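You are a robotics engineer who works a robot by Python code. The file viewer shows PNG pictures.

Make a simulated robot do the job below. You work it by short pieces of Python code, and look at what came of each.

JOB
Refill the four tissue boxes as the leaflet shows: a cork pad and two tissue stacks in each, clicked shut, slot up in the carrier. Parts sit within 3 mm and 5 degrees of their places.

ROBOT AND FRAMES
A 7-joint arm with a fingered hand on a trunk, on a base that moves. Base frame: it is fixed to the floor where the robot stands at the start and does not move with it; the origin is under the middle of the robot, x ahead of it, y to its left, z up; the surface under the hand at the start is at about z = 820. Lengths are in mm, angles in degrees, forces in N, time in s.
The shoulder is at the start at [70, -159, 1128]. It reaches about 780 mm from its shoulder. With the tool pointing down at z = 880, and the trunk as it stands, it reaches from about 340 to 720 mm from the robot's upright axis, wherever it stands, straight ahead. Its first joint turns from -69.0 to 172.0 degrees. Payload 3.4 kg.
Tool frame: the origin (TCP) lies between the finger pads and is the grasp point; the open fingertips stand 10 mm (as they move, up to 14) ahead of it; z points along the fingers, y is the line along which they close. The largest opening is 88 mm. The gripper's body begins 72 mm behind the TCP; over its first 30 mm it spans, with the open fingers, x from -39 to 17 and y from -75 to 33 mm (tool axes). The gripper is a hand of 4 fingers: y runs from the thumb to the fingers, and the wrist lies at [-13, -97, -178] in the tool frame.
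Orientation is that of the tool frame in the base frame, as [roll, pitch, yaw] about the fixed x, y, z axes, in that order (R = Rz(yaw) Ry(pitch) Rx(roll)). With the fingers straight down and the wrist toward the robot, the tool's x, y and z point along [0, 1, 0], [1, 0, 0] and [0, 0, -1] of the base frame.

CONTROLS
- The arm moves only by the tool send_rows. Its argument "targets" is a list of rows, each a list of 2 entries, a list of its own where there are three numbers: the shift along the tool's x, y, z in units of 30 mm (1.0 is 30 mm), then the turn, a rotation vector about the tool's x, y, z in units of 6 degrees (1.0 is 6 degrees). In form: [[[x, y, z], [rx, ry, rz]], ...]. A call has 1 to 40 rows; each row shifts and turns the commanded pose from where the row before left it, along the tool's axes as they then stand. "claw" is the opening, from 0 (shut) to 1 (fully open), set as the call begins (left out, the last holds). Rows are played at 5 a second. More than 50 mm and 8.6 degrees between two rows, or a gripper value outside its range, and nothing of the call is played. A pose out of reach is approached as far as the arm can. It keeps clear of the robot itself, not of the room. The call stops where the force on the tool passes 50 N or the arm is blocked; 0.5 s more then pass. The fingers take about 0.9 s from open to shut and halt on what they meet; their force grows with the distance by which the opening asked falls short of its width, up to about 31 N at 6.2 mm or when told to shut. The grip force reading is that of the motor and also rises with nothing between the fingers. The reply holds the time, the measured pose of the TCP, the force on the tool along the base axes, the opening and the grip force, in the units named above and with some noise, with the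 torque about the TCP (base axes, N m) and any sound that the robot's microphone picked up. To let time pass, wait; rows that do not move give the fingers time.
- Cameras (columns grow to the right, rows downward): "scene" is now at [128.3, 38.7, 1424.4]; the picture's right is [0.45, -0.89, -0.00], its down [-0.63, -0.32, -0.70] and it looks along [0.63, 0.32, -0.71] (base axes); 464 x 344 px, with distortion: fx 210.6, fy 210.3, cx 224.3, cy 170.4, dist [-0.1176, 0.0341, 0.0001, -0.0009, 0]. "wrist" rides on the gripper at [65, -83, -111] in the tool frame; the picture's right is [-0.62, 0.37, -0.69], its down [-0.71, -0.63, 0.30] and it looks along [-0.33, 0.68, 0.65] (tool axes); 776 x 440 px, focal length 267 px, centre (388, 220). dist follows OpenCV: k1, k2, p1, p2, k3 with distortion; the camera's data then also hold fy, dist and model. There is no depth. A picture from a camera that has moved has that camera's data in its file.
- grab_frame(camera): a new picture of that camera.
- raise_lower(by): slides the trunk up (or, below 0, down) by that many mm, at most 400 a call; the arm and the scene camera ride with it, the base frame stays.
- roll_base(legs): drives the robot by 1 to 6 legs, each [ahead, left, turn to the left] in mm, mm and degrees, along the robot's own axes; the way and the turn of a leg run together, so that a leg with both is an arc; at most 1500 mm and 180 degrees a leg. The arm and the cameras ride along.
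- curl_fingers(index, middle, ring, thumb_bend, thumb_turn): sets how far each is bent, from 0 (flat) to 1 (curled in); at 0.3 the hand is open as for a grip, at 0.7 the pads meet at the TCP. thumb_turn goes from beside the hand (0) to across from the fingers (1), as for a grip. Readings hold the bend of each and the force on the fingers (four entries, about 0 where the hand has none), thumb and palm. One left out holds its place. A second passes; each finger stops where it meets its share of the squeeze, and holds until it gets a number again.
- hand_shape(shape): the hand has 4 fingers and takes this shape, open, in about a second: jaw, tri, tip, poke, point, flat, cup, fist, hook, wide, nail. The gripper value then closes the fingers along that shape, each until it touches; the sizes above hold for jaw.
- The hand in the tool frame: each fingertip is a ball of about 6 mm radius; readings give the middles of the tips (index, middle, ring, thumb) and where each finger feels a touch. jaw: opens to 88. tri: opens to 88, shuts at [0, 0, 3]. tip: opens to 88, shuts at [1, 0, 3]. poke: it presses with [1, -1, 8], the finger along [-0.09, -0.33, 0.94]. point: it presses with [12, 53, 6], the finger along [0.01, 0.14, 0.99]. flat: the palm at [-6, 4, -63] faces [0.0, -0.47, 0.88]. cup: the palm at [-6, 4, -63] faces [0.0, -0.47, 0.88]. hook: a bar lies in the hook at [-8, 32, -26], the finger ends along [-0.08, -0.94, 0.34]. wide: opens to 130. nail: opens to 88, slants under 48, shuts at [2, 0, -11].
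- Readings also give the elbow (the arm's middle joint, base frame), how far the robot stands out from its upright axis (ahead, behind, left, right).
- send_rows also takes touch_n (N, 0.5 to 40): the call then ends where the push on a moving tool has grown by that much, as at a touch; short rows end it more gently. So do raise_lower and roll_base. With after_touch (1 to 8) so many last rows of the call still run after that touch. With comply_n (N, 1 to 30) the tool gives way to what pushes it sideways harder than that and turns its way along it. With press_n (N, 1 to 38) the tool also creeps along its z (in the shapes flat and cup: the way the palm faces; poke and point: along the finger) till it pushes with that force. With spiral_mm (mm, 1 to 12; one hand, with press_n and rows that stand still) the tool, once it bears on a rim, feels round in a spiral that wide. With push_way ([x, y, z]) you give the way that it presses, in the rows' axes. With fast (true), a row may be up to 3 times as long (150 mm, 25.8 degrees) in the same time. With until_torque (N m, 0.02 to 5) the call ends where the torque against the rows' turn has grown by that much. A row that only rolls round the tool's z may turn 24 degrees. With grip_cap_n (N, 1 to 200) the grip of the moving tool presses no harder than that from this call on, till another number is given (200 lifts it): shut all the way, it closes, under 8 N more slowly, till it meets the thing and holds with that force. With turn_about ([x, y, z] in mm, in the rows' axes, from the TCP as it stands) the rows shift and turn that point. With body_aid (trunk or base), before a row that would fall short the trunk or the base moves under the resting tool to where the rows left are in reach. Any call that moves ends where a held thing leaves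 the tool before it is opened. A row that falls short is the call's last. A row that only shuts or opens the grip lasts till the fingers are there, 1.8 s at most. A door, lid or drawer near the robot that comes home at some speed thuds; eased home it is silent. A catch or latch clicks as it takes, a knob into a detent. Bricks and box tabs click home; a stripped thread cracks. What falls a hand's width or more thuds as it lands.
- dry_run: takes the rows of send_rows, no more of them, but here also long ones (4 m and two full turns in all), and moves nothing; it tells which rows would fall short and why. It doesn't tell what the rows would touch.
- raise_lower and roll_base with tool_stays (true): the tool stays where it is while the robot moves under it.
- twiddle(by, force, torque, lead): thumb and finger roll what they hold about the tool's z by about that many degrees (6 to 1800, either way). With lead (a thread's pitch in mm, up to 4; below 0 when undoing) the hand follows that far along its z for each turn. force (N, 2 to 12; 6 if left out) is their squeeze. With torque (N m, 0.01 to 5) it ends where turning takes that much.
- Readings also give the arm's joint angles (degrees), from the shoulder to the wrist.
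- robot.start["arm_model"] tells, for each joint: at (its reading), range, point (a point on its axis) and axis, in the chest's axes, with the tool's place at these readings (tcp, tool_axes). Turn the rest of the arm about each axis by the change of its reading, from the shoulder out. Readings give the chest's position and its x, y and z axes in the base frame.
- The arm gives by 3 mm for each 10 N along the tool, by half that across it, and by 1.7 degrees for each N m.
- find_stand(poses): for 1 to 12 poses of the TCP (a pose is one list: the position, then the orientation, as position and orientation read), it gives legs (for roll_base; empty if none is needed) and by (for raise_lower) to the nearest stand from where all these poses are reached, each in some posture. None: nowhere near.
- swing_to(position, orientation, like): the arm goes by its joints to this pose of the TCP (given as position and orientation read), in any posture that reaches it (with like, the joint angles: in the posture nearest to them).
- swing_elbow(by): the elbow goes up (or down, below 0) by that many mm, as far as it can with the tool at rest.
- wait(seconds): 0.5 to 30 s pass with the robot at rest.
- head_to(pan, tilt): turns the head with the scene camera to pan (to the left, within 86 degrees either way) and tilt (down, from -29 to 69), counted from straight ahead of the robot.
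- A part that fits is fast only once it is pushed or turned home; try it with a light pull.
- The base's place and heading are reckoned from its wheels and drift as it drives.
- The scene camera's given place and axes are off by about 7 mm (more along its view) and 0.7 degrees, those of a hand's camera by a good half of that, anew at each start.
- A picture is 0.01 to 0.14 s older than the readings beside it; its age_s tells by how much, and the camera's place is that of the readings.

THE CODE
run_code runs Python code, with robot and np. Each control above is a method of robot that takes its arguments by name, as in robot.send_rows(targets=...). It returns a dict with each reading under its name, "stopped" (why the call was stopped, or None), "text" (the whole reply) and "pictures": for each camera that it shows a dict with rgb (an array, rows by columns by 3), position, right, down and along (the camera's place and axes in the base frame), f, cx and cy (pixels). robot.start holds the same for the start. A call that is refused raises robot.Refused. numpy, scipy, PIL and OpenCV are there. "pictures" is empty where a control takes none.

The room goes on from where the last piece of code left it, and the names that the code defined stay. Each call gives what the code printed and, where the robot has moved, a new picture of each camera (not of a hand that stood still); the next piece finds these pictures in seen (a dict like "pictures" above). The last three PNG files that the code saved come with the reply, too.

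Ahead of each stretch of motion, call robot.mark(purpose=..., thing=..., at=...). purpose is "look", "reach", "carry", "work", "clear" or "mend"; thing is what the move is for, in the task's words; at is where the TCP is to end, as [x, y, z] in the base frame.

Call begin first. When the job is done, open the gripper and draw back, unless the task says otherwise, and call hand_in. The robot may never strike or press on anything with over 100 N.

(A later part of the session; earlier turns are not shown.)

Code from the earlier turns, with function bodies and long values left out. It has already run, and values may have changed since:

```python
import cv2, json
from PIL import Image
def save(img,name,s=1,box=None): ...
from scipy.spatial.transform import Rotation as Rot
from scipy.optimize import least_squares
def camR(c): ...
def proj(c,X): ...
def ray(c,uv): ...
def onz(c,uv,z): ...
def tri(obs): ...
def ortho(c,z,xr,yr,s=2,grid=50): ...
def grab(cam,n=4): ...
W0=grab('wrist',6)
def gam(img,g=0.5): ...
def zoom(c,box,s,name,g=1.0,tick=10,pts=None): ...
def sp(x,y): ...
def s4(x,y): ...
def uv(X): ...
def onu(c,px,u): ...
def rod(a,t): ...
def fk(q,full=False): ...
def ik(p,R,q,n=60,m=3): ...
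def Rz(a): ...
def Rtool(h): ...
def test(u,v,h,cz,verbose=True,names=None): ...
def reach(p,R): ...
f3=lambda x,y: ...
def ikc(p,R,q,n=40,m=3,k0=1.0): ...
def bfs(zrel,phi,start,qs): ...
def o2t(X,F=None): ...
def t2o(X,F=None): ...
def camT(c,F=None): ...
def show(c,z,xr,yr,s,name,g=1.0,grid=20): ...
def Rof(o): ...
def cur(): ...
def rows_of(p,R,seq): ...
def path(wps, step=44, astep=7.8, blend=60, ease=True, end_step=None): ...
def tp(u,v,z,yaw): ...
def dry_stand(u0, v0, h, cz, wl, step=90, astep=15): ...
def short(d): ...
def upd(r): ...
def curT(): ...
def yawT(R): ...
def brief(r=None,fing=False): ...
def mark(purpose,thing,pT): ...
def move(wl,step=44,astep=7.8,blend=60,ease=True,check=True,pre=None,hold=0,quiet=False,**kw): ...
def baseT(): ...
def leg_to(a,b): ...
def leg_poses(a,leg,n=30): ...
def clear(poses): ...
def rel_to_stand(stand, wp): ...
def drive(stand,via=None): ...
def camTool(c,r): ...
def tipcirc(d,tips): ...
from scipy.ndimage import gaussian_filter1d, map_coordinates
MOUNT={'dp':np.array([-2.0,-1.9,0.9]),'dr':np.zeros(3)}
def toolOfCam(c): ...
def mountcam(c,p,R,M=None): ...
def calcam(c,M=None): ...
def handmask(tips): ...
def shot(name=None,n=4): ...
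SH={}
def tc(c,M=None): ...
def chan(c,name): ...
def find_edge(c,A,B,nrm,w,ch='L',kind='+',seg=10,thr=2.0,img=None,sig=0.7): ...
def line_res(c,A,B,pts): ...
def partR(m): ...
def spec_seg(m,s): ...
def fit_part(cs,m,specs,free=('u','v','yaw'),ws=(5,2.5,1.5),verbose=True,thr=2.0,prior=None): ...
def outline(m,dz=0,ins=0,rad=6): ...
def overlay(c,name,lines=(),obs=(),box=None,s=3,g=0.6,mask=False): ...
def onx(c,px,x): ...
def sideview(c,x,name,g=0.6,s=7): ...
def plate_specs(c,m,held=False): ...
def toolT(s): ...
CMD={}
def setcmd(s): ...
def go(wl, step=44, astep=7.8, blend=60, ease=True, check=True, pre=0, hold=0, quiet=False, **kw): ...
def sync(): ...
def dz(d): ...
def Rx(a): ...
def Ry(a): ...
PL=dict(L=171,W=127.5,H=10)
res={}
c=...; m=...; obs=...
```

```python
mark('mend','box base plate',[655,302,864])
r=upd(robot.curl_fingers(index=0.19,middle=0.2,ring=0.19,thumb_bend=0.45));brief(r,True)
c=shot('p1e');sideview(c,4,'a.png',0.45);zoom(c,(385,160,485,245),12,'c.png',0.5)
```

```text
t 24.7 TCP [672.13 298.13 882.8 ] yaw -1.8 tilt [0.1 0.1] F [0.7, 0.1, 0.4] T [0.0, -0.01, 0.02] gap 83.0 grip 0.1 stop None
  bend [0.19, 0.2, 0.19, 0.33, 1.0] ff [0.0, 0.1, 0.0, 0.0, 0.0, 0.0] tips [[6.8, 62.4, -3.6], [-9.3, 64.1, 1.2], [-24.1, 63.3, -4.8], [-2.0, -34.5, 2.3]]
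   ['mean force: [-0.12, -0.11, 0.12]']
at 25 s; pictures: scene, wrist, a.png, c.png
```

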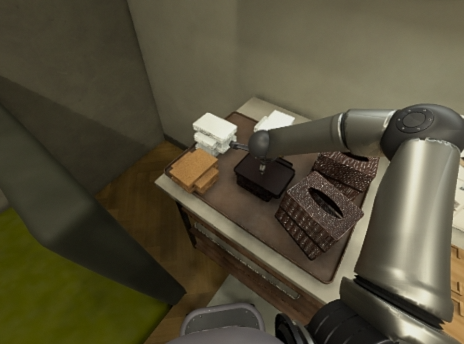

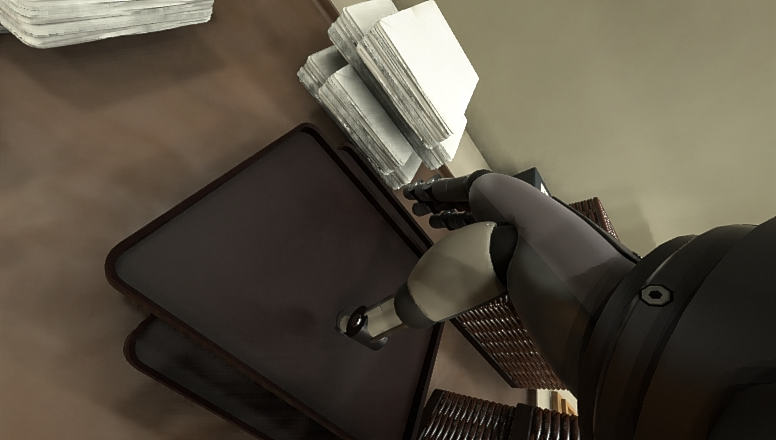

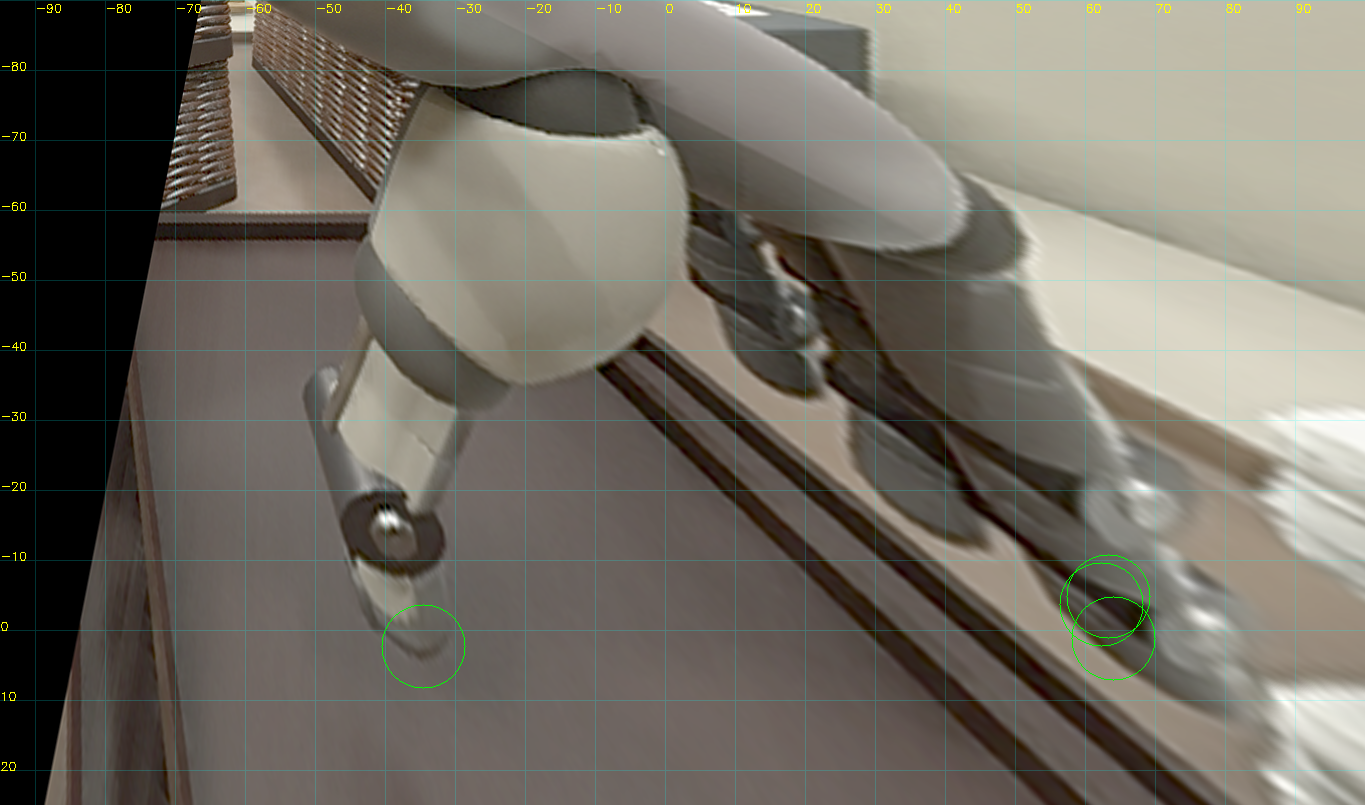

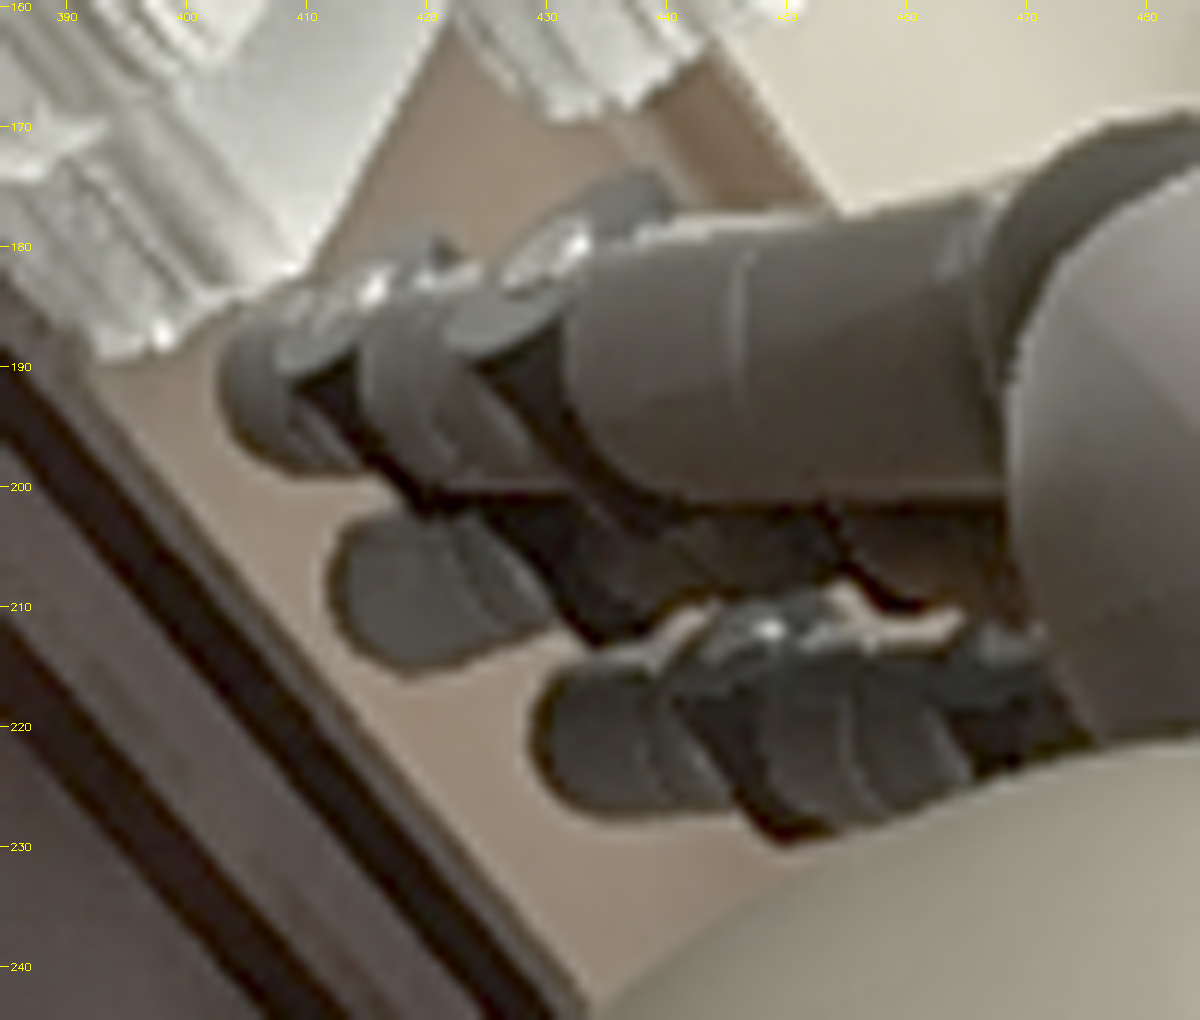

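```python
r=upd(robot.curl_fingers(middle=0.04,thumb_bend=0.38));brief(r,True)
tp_=np.array(r['fingertips'])
TI=np.array([6.8,62.6,-3.5]);TRg=np.array([-24.1,63.2,-4.9]);TT=np.array([-1.5,-47.5,1.7])
n=np.cross(TI-TT,TRg-TT);n/=np.linalg.norm(n);n*=np.sign(n[2])
ex=TI-TRg;ex/=np.linalg.norm(ex);ey=np.cross(n,ex)
G=np.array([ex,ey,n]).T     # level grip frame in tool axes
print('grip tilt',Rot.from_matrix(G).as_rotvec(degrees=True),'tips in grip frame',np.array([TI,TRg,TT])@G,tp_@G)
def plate_grasp(m,gapf=1.5,h=0):
    R=Rtool(m['yaw'])@G.T
    ti=TI@G
    cg=np.array([-4+ (TT@G)[0]+1.5,ti[1]+6+gapf-(m['W']/2-2.5),ti[2]+6-5.3])   # rim-top centre in the grip frame
    return (np.array([m['u'],m['v'],m['z']+h])-Rtool(m['yaw'])@cg,R)
m=dict(res['p1d'],z=865.3,u=665.9)
sync()
w=plate_grasp(m);print(w[0])
r=go([plate_grasp(m,h=9),plate_grasp(m,h=3)],step=10,blend=4)
r=go([],press_n=7,hold=5)
c=tc(shot('p1f'));save(gam(c['rgb'],0.5),'a.png',3,(120,90,520,440))
mm,obs=fit_part(c,m,plate_specs(c,m),free=('u','v','yaw','z'),ws=(4,2,1.5))
print('tips table',np.array(r['fingertips'])@CMD['R'].T+CMD['p'])
```

```text
t 25.6 TCP [672.13 298.13 882.8 ] yaw -1.8 tilt [0.1 0.1] F [-0.2, -0.2, 0.1] T [-0.02, -0.02, 0.01] gap 89.2 grip 0.1 stop None
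  bend [0.19, 0.03, 0.19, 0.33, 1.0] ff [0.0, 0.0, 0.0, 0.0, 0.1, 0.0] tips [[6.8, 62.4, -3.6], [-8.7, 84.4, -12.3], [-24.1, 63.3, -4.8], [-3.2, -41.0, 3.2]]
   ['mean force: [-0.18, -0.07, -0.15]']
grip tilt [-2.87 -2.57 -1.18] tips in grip frame [[  5.42  62.83  -0.63]
 [-25.52  62.83  -0.63]
 [ -0.5  -47.55  -0.63]] [[  5.42  62.63  -0.74]
 [-10.88  84.7   -7.63]
 [-25.52  62.92  -0.53]
 [ -2.26 -41.17   1.27]]
[656.92 302.83 865.37]
t 27.1 TCP [657.29 301.13 869.6 ] yaw -2.8 tilt [-2.37  2.52] F [1.5, -0.4, 3.4] T [-0.04, -0.24, 0.02] gap 89.1 grip 2.3 stop None
  bend [0.19, 0.03, 0.18, 0.33, 1.0] ff [0.0, 0.0, 3.4, 0.1, 0.0, 0.0] tips [[6.8, 62.4, -3.6], [-8.7, 84.4, -12.3], [-25.0, 64.3, -6.6], [-3.2, -41.0, 3.2]]
   ['touch: [-, -, [-28.5, 68.4, -2.2], -]', "joints allow a turn about the tool's z of: [300.0, -210.0]"]
t 28.7 TCP [655.06 302.07 864.2 ] yaw -2.9 tilt [-3.16  2.66] F [-1.1, 0.1, 4.9] T [-0.06, 0.17, -0.06] gap 92.2 grip 5.0 stop None
  bend [0.2, 0.03, 0.19, 0.33, 1.0] ff [3.6, 0.0, 0.5, 0.0, 5.4, 0.0] tips [[7.0, 63.1, -6.4], [-8.7, 84.4, -12.3], [-24.2, 64.9, -4.9], [-6.7, -43.6, 2.3]]
   ['mean force: [-0.22, 0.47, 4.04]', 'touch: [[6.4, 68.9, -5.0], -, [-24.3, 63.2, 0.3], [-9.0, -44.0, 7.2]]', "joints allow a turn about the tool's z of: [300.0, -210.0]"]
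{'L': 171, 'W': 127.5, 'H': 10, 'u': 665.8, 'v': 297.41, 'yaw': -0.64, 'z': 862.32}
    far/v n5 -0.21±0.04 | near/- n10 0.04±0.11 | left/+ n11 -0.06±0.11 | right/v n5 -0.04±0.17 | right/+ n5 0.94±0.03
tips table [[718.29 306.01 868.13]
 [739.03 289.   872.11]
 [718.38 274.87 865.11]
 [610.71 298.07 864.77]]
at 29 s; pictures: scene, wrist, a.png
```

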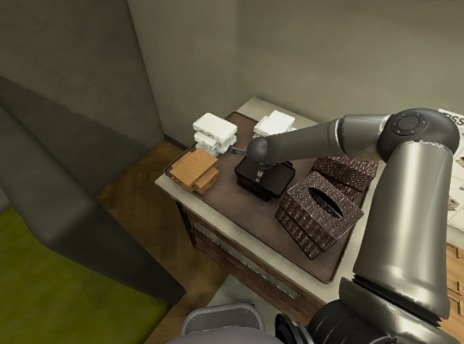

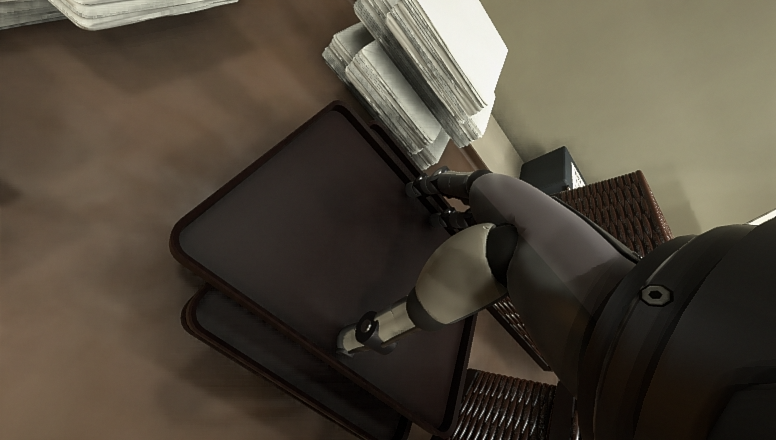

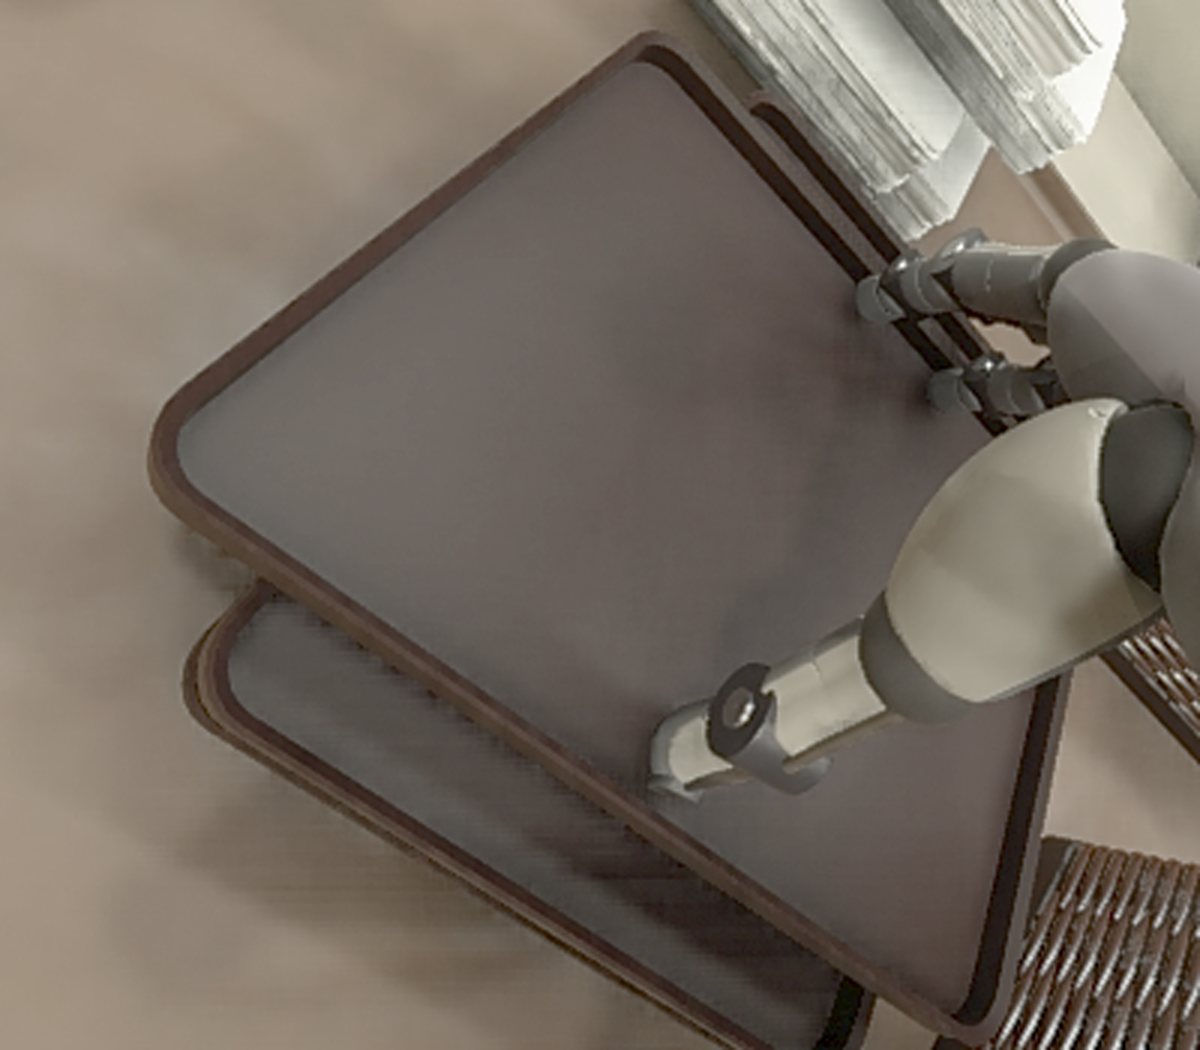

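```python
import matplotlib; matplotlib.use('Agg'); import matplotlib.pyplot as plt
def profile(c,m,side,a,b,w=12,ax=None,lab=''):
    A,B,n=spec_seg(m,(side,0,0,'+','L',a,b));offs=np.arange(-w,w*0.6,0.1)
    Gd=A+np.linspace(0,1,40)[:,None,None]*(B-A)+offs[None,:,None]*n
    U=proj(c,Gd.reshape(-1,3))
    for k,col in enumerate('rgb'):
        pr=map_coordinates(c['rgb'][...,k].astype(float),[U[:,1],U[:,0]],order=1).reshape(40,-1).mean(0);ax.plot(offs,pr,col)
    l=partR(m).T@(c['position']-[m['u'],m['v'],m['z']]);ax.set_title('%s %s cam %s'%(lab,side,l.round()));ax.grid(True);ax.set_xticks(range(-12,8,1))
fig,axs=plt.subplots(3,4,figsize=(20,12))
for i,k in enumerate(('p1a','p1b','p1d')):
    c=tc(SH[k]);m=res[k]
    for j,(side,a,b) in enumerate((('far',45,70),('near',15,50),('left',-40,20),('right',-35,-10))):
        profile(c,m,side,a,b,ax=axs[i,j],lab=k)
plt.tight_layout();plt.savefig('a.png',dpi=80);plt.close()
```

```text
Traceback (most recent call last):
  File "code30", line 2, in <module>
    import matplotlib; matplotlib.use('Agg'); import matplotlib.pyplot as plt
    ^^^^^^^^^^^^^^^^^
ModuleNotFoundError: No module named 'matplotlib'
at 29 s; pictures: none, as the robot has not moved
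```

```python
def profile(c,m,side,a,b,lo=-12,hi=6,lab='',W_=396,H_=300):
    A,B,n=spec_seg(m,(side,0,0,'+','L',a,b));offs=np.arange(lo,hi,0.1)
    Gd=A+np.linspace(0,1,40)[:,None,None]*(B-A)+offs[None,:,None]*n
    U=proj(c,Gd.reshape(-1,3));im=np.full((H_,W_,3),255,np.uint8);sx=W_/(hi-lo)
    prs=[map_coordinates(c['rgb'][...,k].astype(float),[U[:,1],U[:,0]],order=1).reshape(40,-1).mean(0) for k in range(3)]
    mx=max(p.max() for p in prs)*1.1+1
    for t in range(int(lo),int(hi)):
        cv2.line(im,(int((t-lo)*sx),0),(int((t-lo)*sx),H_),(150,150,150) if t==0 else (225,225,225),1)
        if t%2==0: cv2.putText(im,str(t),(int((t-lo)*sx)-5,H_-4),0,0.35,(0,0,0),1)
    for pr,col in zip(prs,((220,0,0),(0,160,0),(0,0,220))):
        cv2.polylines(im,[np.int32(np.c_[(offs-lo)*sx,H_-20-pr/mx*(H_-40)])],False,col,1,cv2.LINE_AA)
    l=partR(m).T@(c['position']-[m['u'],m['v'],m['z']]);cv2.putText(im,'%s %s cam %s max %d'%(lab,side,l.round().astype(int),mx),(4,14),0,0.45,(0,0,0),1)
    im[:,0]=0;im[0]=0
    return im
rows=[]
for k in ('p1a','p1b','p1d'):
    c=tc(SH[k]);m=res[k]
    rows.append(np.hstack([profile(c,m,side,a,b,lab=k) for side,a,b in (('far',45,70),('near',15,50),('left',-40,20),('right',-35,-10))]))
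Image.fromarray(np.vstack(rows)).save('a.png')
zoom(SH['p1f'],(160,205,230,290),12,'b.png',0.5)
zoom(SH['p1f'],(385,160,475,240),12,'c.png',0.5)
```

```text
at 29 s; pictures: a.png, b.png, c.png
```

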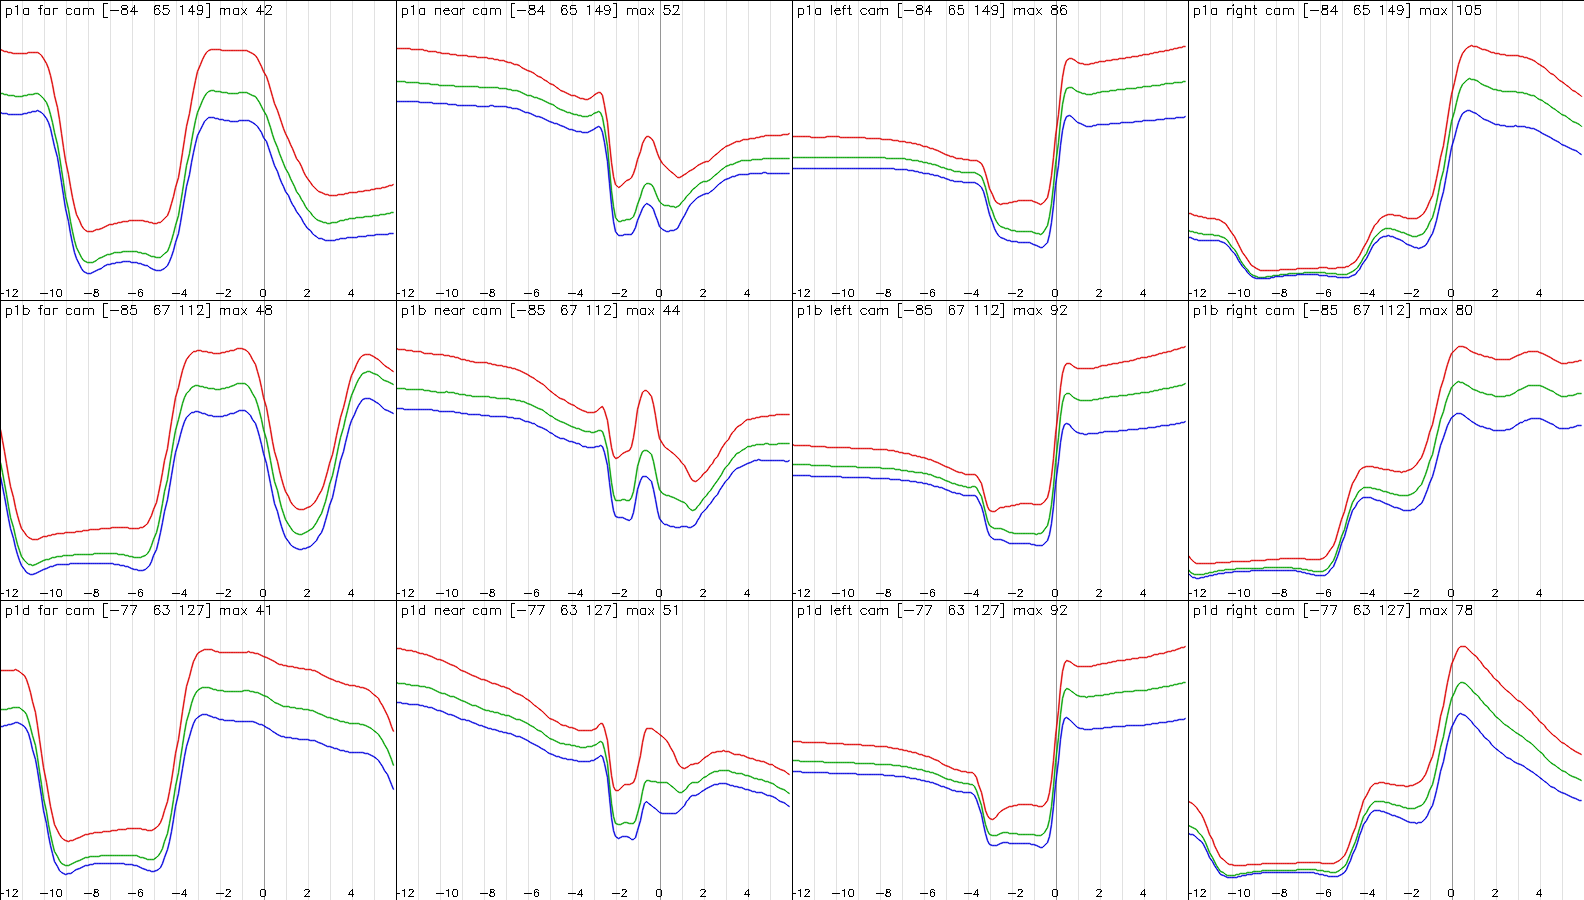

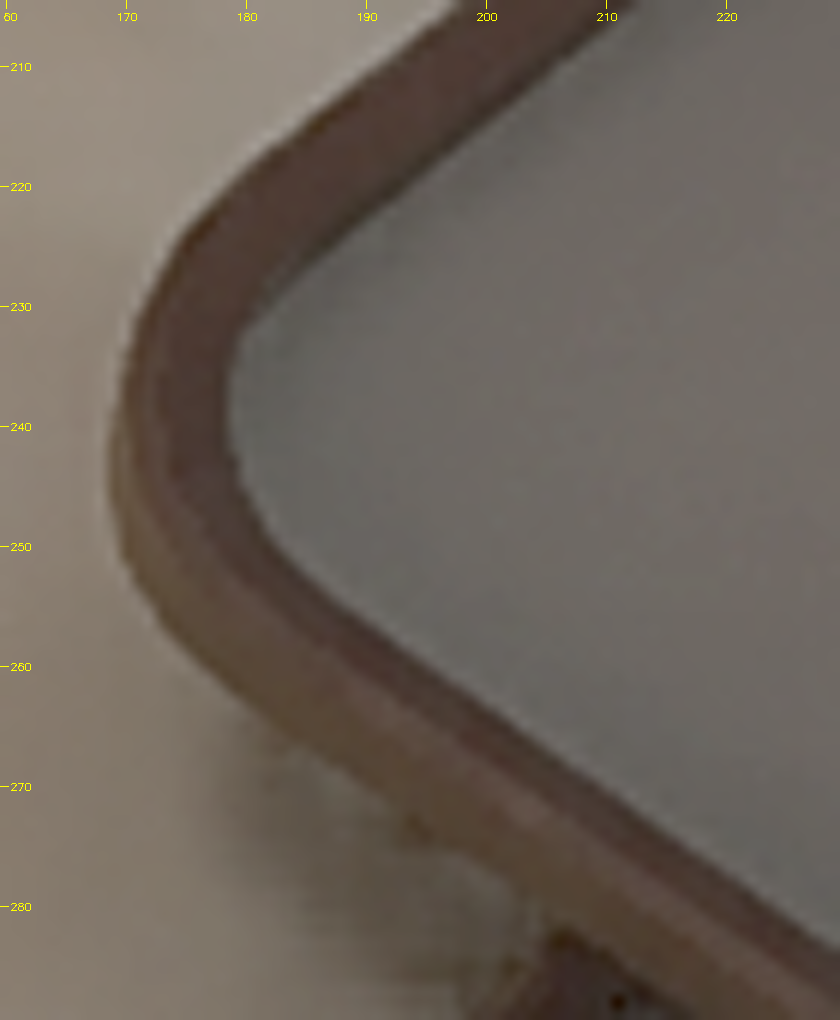

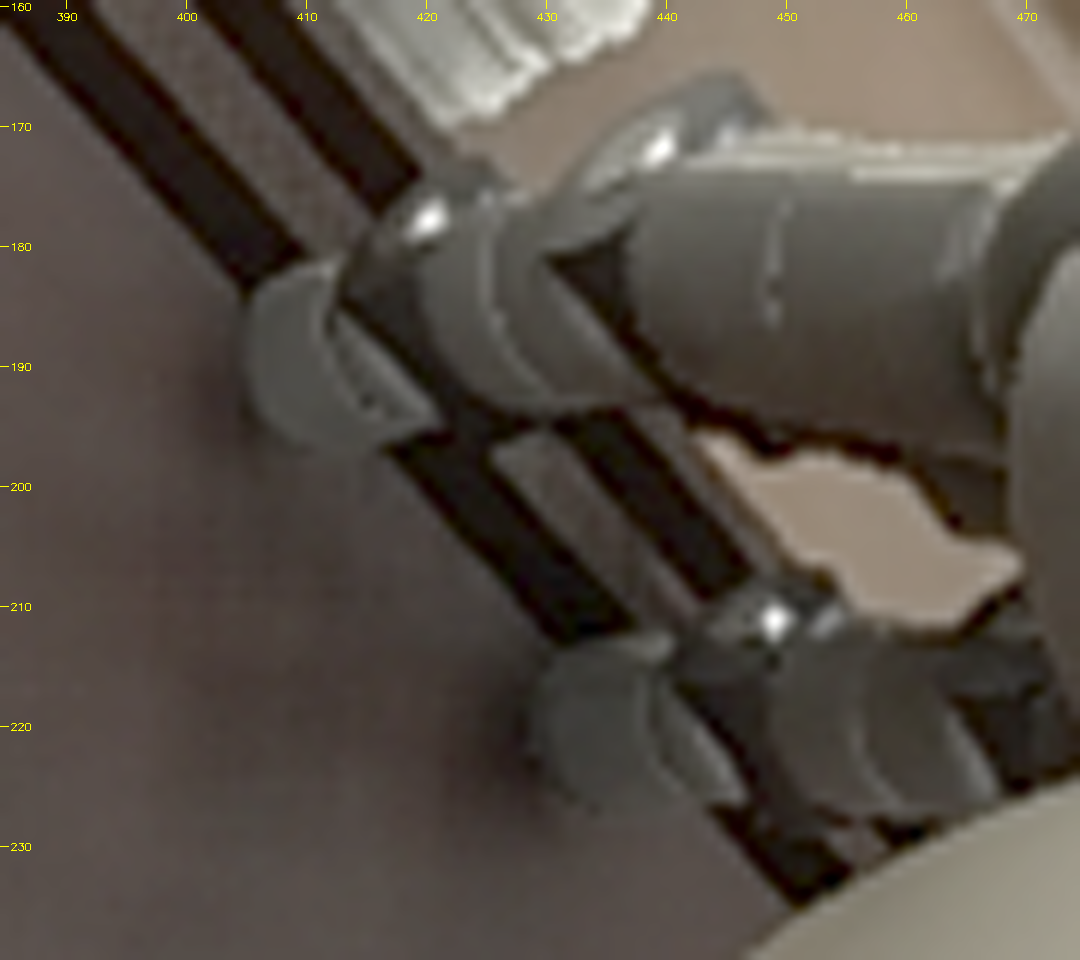

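```python
def plate_specs(c,m,held=False):
    R=partR(m);l=R.T@(c['position']-[m['u'],m['v'],m['z']]);sp_=[]
    for side,d,hw,ext in(('far',l[0],m['W']/2,m['L']/2),('near',-l[0],m['W']/2,m['L']/2),('left',l[1],m['L']/2,m['W']/2),('right',-l[1],m['L']/2,m['W']/2)):
        e=ext-12
        if d<hw-3: sp_.append((side,'h','t','-','L',-e,e))
        else: sp_.append((side,'b','t','-','L',-e,e))
        if d<hw-60: sp_.append((side,'b','t','+','L',-e,e))
        if side in('left','right') or held:
            if d<hw-60: sp_.append((side,0.3,0.3,'+','L',-e,e))
            elif d<hw: sp_.append((side,0.9,0,'+','L',-e,e))
            else: sp_.append((side,'H',0,'+','L',-e,e))
    return sp_
PL=dict(L=171,W=127.5,H=10,h=6.5,t=2.4,b=1.0)
OBS={};MM={}
for k,g0 in (('W2',(671.8,296,-1.5)),('p1a',(671.5,296.5,-1.5)),('p1b',(671.2,296.8,-1.5)),('p1c',(674.3,296.7,-1.9)),('p1d',(665.8,299.5,-1.7)),('p1e',(665.8,299.5,-1.7)),('p1f',(664.5,298,-0.7))):
    c=tc(SH[k]);m=dict(PL,u=g0[0],v=g0[1],yaw=g0[2],z=865)
    m,obs=fit_part(c,m,plate_specs(c,m),free=('u','v','yaw','z'),ws=(3,1.5,1.2));MM[k]=m;OBS[k]=obs
overlay(c,'a.png',[outline(m,rad=10)],obs,s=3,g=0.45)
```

```text
{'L': 171, 'W': 127.5, 'H': 10, 'h': 6.5, 't': 2.4, 'b': 1.0, 'u': 672.51, 'v': 295.97, 'yaw': -1.52, 'z': 865.57}
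    far/- n15 -0.20±0.10 | far/+ n14 -0.20±0.06 | near/- n15 0.18±0.06 | left/- n10 -0.15±0.09 | left/+ n10 -0.13±0.08 | right/- n10 0.09±0.04 | right/+ n2 0.20±0.06 | right/+ n10 0.29±0.06
{'L': 171, 'W': 127.5, 'H': 10, 'h': 6.5, 't': 2.4, 'b': 1.0, 'u': 671.67, 'v': 296.75, 'yaw': -1.45, 'z': 864.27}
    far/- n13 -0.28±0.15 | far/+ n12 0.10±0.15 | near/- n14 0.02±0.07 | left/- n10 -0.04±0.31 | left/+ n10 -0.06±0.09 | right/- n5 -0.38±0.14 | right/+ n5 0.43±0.04 | right/+ n3 1.17±0.05
{'L': 171, 'W': 127.5, 'H': 10, 'h': 6.5, 't': 2.4, 'b': 1.0, 'u': 671.51, 'v': 297.11, 'yaw': -1.56, 'z': 864.69}
    far/- n6 -0.32±0.09 | far/+ n6 0.27±0.09 | near/- n12 0.03±0.09 | left/- n10 0.14±0.80 | left/+ n10 -0.14±0.09 | right/- n5 -0.44±0.07 | right/+ n4 0.48±0.02 | right/+ n1 1.17±0.00
{'L': 171, 'W': 127.5, 'H': 10, 'h': 6.5, 't': 2.4, 'b': 1.0, 'u': 674.83, 'v': 296.99, 'yaw': -1.89, 'z': 864.88}
    far/- n6 -0.41±0.08 | far/+ n5 0.25±0.08 | near/- n9 0.02±0.07 | left/- n10 0.20±0.71 | left/+ n10 -0.21±0.07 | right/- n5 -0.11±0.04 | right/+ n4 0.83±0.07
{'L': 171, 'W': 127.5, 'H': 10, 'h': 6.5, 't': 2.4, 'b': 1.0, 'u': 665.93, 'v': 299.8, 'yaw': -1.72, 'z': 865.19}
    far/- n11 -0.35±0.17 | far/+ n11 0.21±0.16 | near/- n11 0.02±0.05 | left/- n10 0.12±0.13 | left/+ n10 -0.18±0.09 | right/- n4 -0.41±0.11 | right/+ n4 0.51±0.02 | right/+ n1 1.33±0.00
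{'L': 171, 'W': 127.5, 'H': 10, 'h': 6.5, 't': 2.4, 'b': 1.0, 'u': 665.86, 'v': 299.82, 'yaw': -1.73, 'z': 865.1}
    far/- n11 -0.32±0.17 | far/+ n11 0.20±0.16 | near/- n11 -0.01±0.05 | left/- n10 0.12±0.14 | left/+ n10 -0.19±0.09 | right/- n4 -0.35±0.10 | right/+ n4 0.57±0.01
{'L': 171, 'W': 127.5, 'H': 10, 'h': 6.5, 't': 2.4, 'b': 1.0, 'u': 665.24, 'v': 297.0, 'yaw': -0.63, 'z': 865.54}
    far/- n5 -0.15±0.07 | far/+ n5 0.43±0.07 | near/- n11 -0.01±0.62 | left/- n10 0.13±0.47 | left/+ n10 -0.10±0.09 | right/- n4 -0.91±0.13 | right/+ n5 0.10±0.10
at 29 s; pictures: a.png
```

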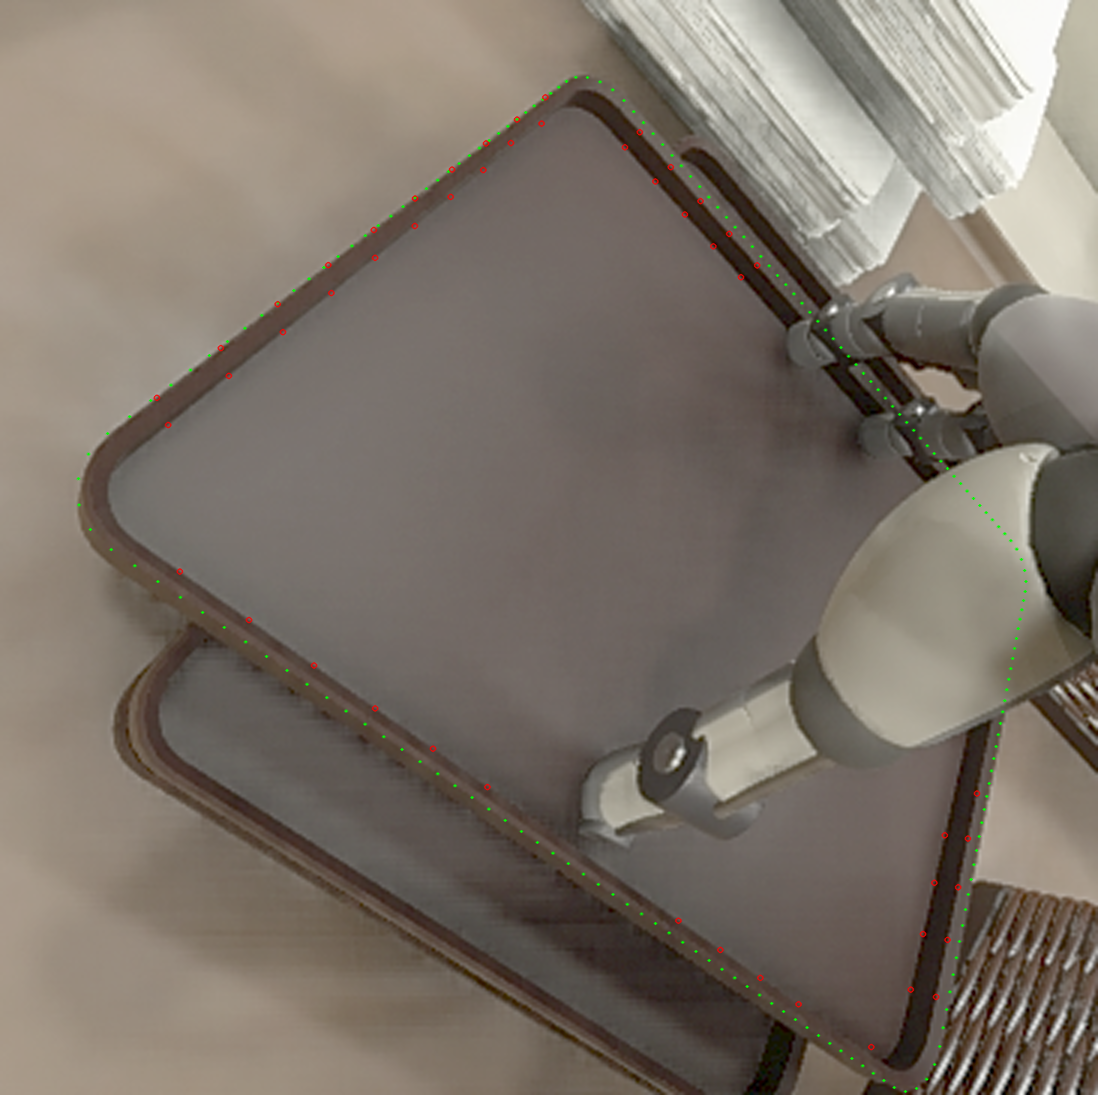

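```python
TIPOBS=[([4.5,69.7,-12.0],(423,183)),([-8.5,71.1,-11.2],(433.5,196.5)),([-22.7,71.5,-14.7],(448,209.5)),
([5.4,48.5,1.8],(398,207)),([-9.6,50.3,3.2],(410,222)),([-22.7,50.2,0.2],(424,233.5)),
([6.8,62.4,-3.6],(409.5,192)),([-9.3,64.1,1.2],(419,208.5)),([-24.1,63.3,-4.8],(435.5,221)),
([5.2,55.1,-0.9],(405.5,201)),([-9.5,55.2,-0.6],(417,214.5)),([-23.0,59.2,-5.4],(434,224.5)),
([7.0,63.1,-6.4],(412,189)),([-24.2,64.9,-4.9],(436,219.5))]
groups={'W2':0,'p1a':0,'p1b':0,'p1c':1,'p1d':2,'p1e':2,'p1f':3};keys=list(groups)
def unpack(x):
    M={'dp':x[0:3],'dr':x[3:6]};sh=dict(L=x[6],W=x[7],h=x[8],t=x[9],b=x[10],z=x[11],H=10)
    ms=[dict(sh,u=x[12+3*g],v=x[13+3*g],yaw=x[14+3*g]) for g in range(4)]
    dn=x[24:].reshape(-1,6);return M,ms,dn
def resid(x,contact=True):
    M,ms,dn=unpack(x);rr=[]
    for i,k in enumerate(keys):
        p,R=toolT(SH[k]);c=mountcam(SH[k],p+dn[i,:3],Rot.from_rotvec(dn[i,3:],degrees=True).as_matrix()@R,M)
        for _,s,pts in OBS[k]: rr.append(line_res(c,*spec_seg(ms[groups[k]],s)[:2],pts)/0.3/np.sqrt(len(pts)/4))
        rr.append(dn[i,:3]/0.4);rr.append(dn[i,3:]/0.1)
    d=mountcam(W0,np.zeros(3),np.eye(3),M)
    rr.append(((proj(d,[t for t,_ in TIPOBS])-np.array([q for _,q in TIPOBS]))/2.0).ravel())
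    rr.append(M['dp']/4);rr.append(M['dr']/0.4)
    if contact:
        for k,j,sg in (('p1c',0,1),('p1c',1,1),('p1c',3,-1),('p1f',0,1)):
            i=keys.index(k);p,R=toolT(SH[k]);m=ms[groups[k]];l=partR(m).T@(p+dn[i,:3]+R@SH[k]['r']['fingertips'][j]-[m['u'],m['v'],m['z']])
            rr.append([(sg*l[0]+5.8-(m['W']/2-m['t']))/0.8])
        for k,j in (('p1b',1),('p1f',2),('p1f',3)):
            i=keys.index(k);p,R=toolT(SH[k]);m=ms[groups[k]];z=(p+dn[i,:3]+R@SH[k]['r']['fingertips'][j])[2]
            rr.append([(z-5.8-(m['z']-m['h']))/0.8])
    return np.concatenate(rr)
x0=np.r_[MOUNT['dp'],0,0,0,171,127.5,6.5,2.4,1,865,671.6,296.8,-1.5,674.8,297,-1.9,665.9,299.8,-1.7,665.2,297,-0.6,np.zeros(6*len(keys))]
for contact in (False,True):
    so=least_squares(resid,x0,args=(contact,),loss='soft_l1');M,ms,dn=unpack(so.x)
    cov=np.linalg.inv(so.jac.T@so.jac)
    print(so.cost,M,'\n',np.sqrt(np.diag(cov))[:12],'\n',{k:round(v,2) for k,v in ms[3].items()});print(dn)
print(resid(so.x)[-7:]*0.8)
d=mountcam(W0,np.zeros(3),np.eye(3),M);print((proj(d,[t for t,_ in TIPOBS])-np.array([q for _,q in TIPOBS])).T)
```

```text
30.739927319723236 {'dp': array([-1.55, -0.44,  0.88]), 'dr': array([ 0.28, -0.24,  0.03])} 
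 [1.49 2.36 1.74 0.11 0.1  0.37 0.52 0.42 0.13 0.05 0.12 1.79] 
 {'L': np.float64(171.44), 'W': np.float64(126.89), 'h': np.float64(7.89), 't': np.float64(2.3), 'b': np.float64(1.75), 'z': np.float64(865.84), 'H': 10, 'u': np.float64(666.01), 'v': np.float64(296.54), 'yaw': np.float64(-0.59)}
[[-0.17  0.84 -0.    0.08  0.04  0.02]
 [ 0.1  -0.04  0.67 -0.04  0.01 -0.05]
 [ 0.06 -0.55  0.31 -0.01 -0.03  0.03]
 [ 0.   -0.   -0.02  0.06 -0.12 -0.  ]
 [-0.04  0.   -0.23 -0.01  0.   -0.  ]
 [ 0.04 -0.   -0.16 -0.02  0.01  0.  ]
 [-0.    0.   -0.27 -0.05  0.08 -0.  ]]
33.88424055857158 {'dp': array([-0.35, -3.52, -0.95]), 'dr': array([ 0.27, -0.25, -0.04])} 
 [1.08 0.75 0.64 0.11 0.1  0.37 0.49 0.39 0.13 0.05 0.12 0.57] 
 {'L': np.float64(171.41), 'W': np.float64(126.86), 'h': np.float64(7.88), 't': np.float64(2.3), 'b': np.float64(1.75), 'z': np.float64(867.73), 'H': 10, 'u': np.float64(663.17), 'v': np.float64(297.91), 'yaw': np.float64(-0.52)}
[[-0.15  0.89 -0.03  0.08  0.04  0.02]
 [ 0.09 -0.03  0.66 -0.04  0.01 -0.05]
 [ 0.05 -0.59  0.33 -0.01 -0.03  0.03]
 [-0.    0.    0.06  0.05 -0.13 -0.  ]
 [-0.04  0.   -0.22 -0.01  0.01 -0.  ]
 [ 0.04 -0.   -0.15 -0.02  0.01  0.  ]
 [ 0.    0.   -0.45 -0.04  0.1   0.  ]]
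[-0.3  -0.19  0.23 -0.29  0.79 -0.99 -1.33]
[[ 0.72  0.02  0.12  0.82  0.85  0.49  0.29 -0.62  0.14 -0.51 -0.16  0.08  0.9   0.35]
 [ 0.62 -0.03 -0.82 -0.17 -0.75 -0.51 -0.76 -0.01 -0.08 -0.84  0.8  -1.36  0.02  0.14]]
at 29 s; pictures: none, as the robot has not moved
```

```python
MOUNT.update(dp=M['dp'].copy(),dr=M['dr'].copy())
PL=dict(L=171.4,W=126.9,H=11,h=7.9,t=2.3,b=1.75)
def plate_grasp(m,gapf=2.0,h=0):
    R=Rtool(m['yaw'])@G.T
    ti=TI@G
    cg=np.array([-4.5,ti[1]+6+gapf-(m['W']/2-m['t']),ti[2]+6-m['h']])   # rim-top centre in the grip frame
    return (np.array([m['u'],m['v'],m['z']+h])-Rtool(m['yaw'])@cg,R)
G=Rot.from_rotvec([-3.1,-2.3,-0.8],degrees=True).as_matrix()
m=dict(PL,u=663.17,v=297.9,yaw=-0.52,z=867.7)
sync();print(CMD['p'],plate_grasp(m)[0])
r=go([dz(6),plate_grasp(m,h=6),plate_grasp(m,h=1)],step=5,blend=2)
r=go([],press_n=9,hold=5)
print('tips table',np.array(r['fingertips'])@CMD['R'].T+CMD['p'])
c=tc(shot('p1g'));save(gam(c['rgb'],0.5),'a.png',3,(120,90,520,440))
mm,obs=fit_part(c,m,plate_specs(c,m),free=('u','v','yaw','z'),ws=(3,1.5,1.2))
```

```text
[654.66 302.47 864.94] [653.57 302.49 865.44]
t 30.2 TCP [654.62 300.84 863.4 ] yaw -1.3 tilt [-2.85  2.17] F [0.1, -0.5, 1.8] T [-0.01, -0.06, -0.07] gap 96.1 grip 2.8 stop None
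  bend [0.18, 0.03, 0.19, 0.33, 1.0] ff [3.1, 0.0, 0.4, 0.0, 3.0, 0.0] tips [[8.1, 62.9, -3.7], [-8.7, 84.4, -12.3], [-24.8, 63.1, -5.2], [-15.8, -45.5, -0.9]]
   ['touch: [[9.9, 69.0, -1.1], -, [-25.3, 63.3, 0.0], [-15.6, -50.7, 3.2]]', "joints allow a turn about the tool's z of: [300.0, -210.0]"]
t 31.9 TCP [655.31 302.21 861.4 ] yaw -1.3 tilt [-2.25  2.05] F [0.0, 0.4, 10.0] T [-0.17, -0.28, 0.04] gap 97.9 grip 6.9 stop None
  bend [0.18, 0.03, 0.18, 0.33, 1.0] ff [2.3, 0.0, 5.3, 0.0, 5.9, 0.0] tips [[14.2, 62.0, -4.1], [-8.7, 84.4, -12.3], [-24.3, 64.0, -3.4], [-18.4, -45.3, -1.0]]
   ['mean force: [0.45, 0.07, 6.69]', 'touch: [[12.7, 66.9, -1.2], -, [-24.9, 63.5, -0.8], [-16.7, -49.4, 3.9]]', "joints allow a turn about the tool's z of: [160.0, -210.0]"]
tips table [[717.52 315.33 864.78]
 [739.64 291.62 871.27]
 [718.53 276.84 862.63]
 [609.4  285.42 864.72]]
{'L': 171.4, 'W': 126.9, 'H': 11, 'h': 7.9, 't': 2.3, 'b': 1.75, 'u': 663.09, 'v': 294.56, 'yaw': 0.26, 'z': 867.43}
    far/- n4 0.19±0.21 | far/+ n4 0.02±0.22 | near/- n10 -0.03±0.86 | left/- n9 -0.10±1.16 | left/+ n5 1.21±1.00 | right/- n4 -0.38±0.25 | right/+ n5 0.14±0.34
at 32 s; pictures: scene, wrist, a.png
```

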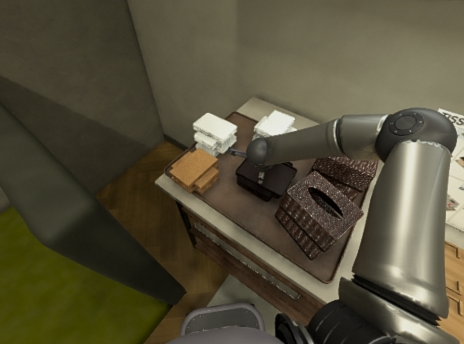

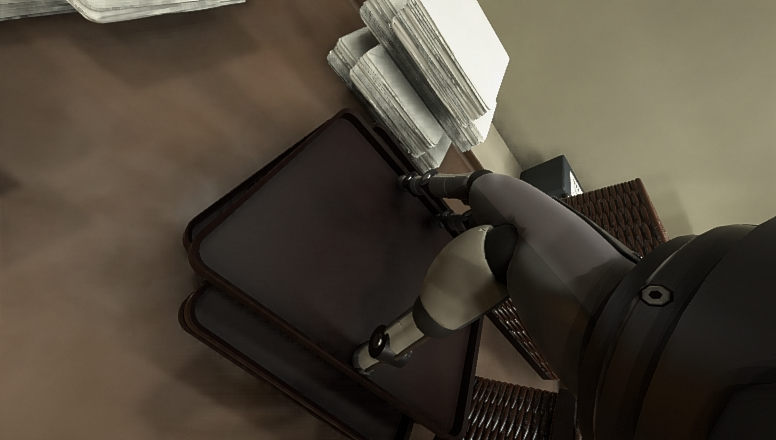

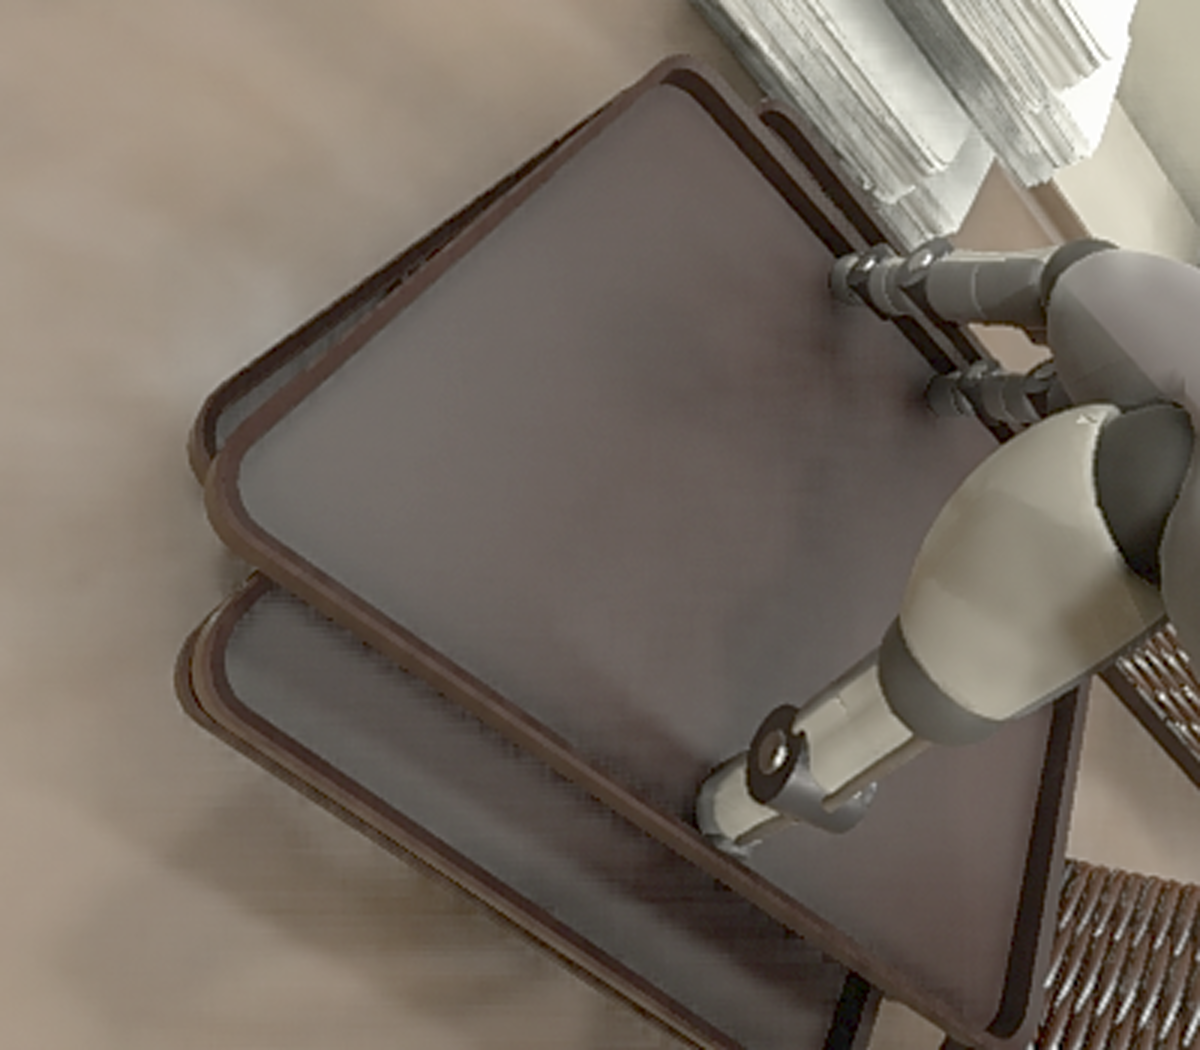

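```python
r=upd(robot.curl_fingers(thumb_bend=0.24));brief(r,True);sync()
print('tips table',np.array(r['fingertips'])@CMD['R'].T+CMD['p'])
c=tc(shot('p1h'));save(gam(c['rgb'],0.5),'a.png',3,(120,90,520,440))
mm,obs=fit_part(c,dict(mm,v=291),plate_specs(c,mm),free=('u','v','yaw','z'),ws=(4,2,1.2))
```

```text
t 32.9 TCP [654.95 300.54 861.  ] yaw -1.4 tilt [-1.46  1.84] F [1.4, -1.3, 8.6] T [0.0, -0.73, -0.15] gap 97.0 grip 13.9 stop None
  bend [0.2, 0.03, 0.2, 0.33, 1.0] ff [8.4, 0.0, 7.6, 0.1, 12.0, 0.1] tips [[4.7, 62.4, -3.7], [-8.7, 84.4, -12.3], [-22.0, 62.2, -4.2], [-18.6, -47.8, -2.1]]
   ['mean force: [0.27, 0.59, 8.72]', 'touch: [[3.4, 66.1, -1.0], -, [-22.9, 65.3, -0.3], [-16.3, -54.2, 2.5]]']
tips table [[717.19 305.53 864.25]
 [739.09 291.31 871.71]
 [716.34 278.84 863.82]
 [606.45 284.9  865.17]]
{'L': 171.4, 'W': 126.9, 'H': 11, 'h': 7.9, 't': 2.3, 'b': 1.75, 'u': 661.49, 'v': 288.5, 'yaw': -1.52, 'z': 867.65}
    far/- n5 -0.19±0.05 | far/+ n4 -0.32±0.03 | near/- n7 0.13±1.37 | left/- n7 -0.07±2.41 | left/+ n7 -4.72±2.70 | right/- n5 0.00±0.02 | right/+ n6 0.02±0.04 | right/+ n4 0.41±0.15
at 33 s; pictures: scene, wrist, a.png
```

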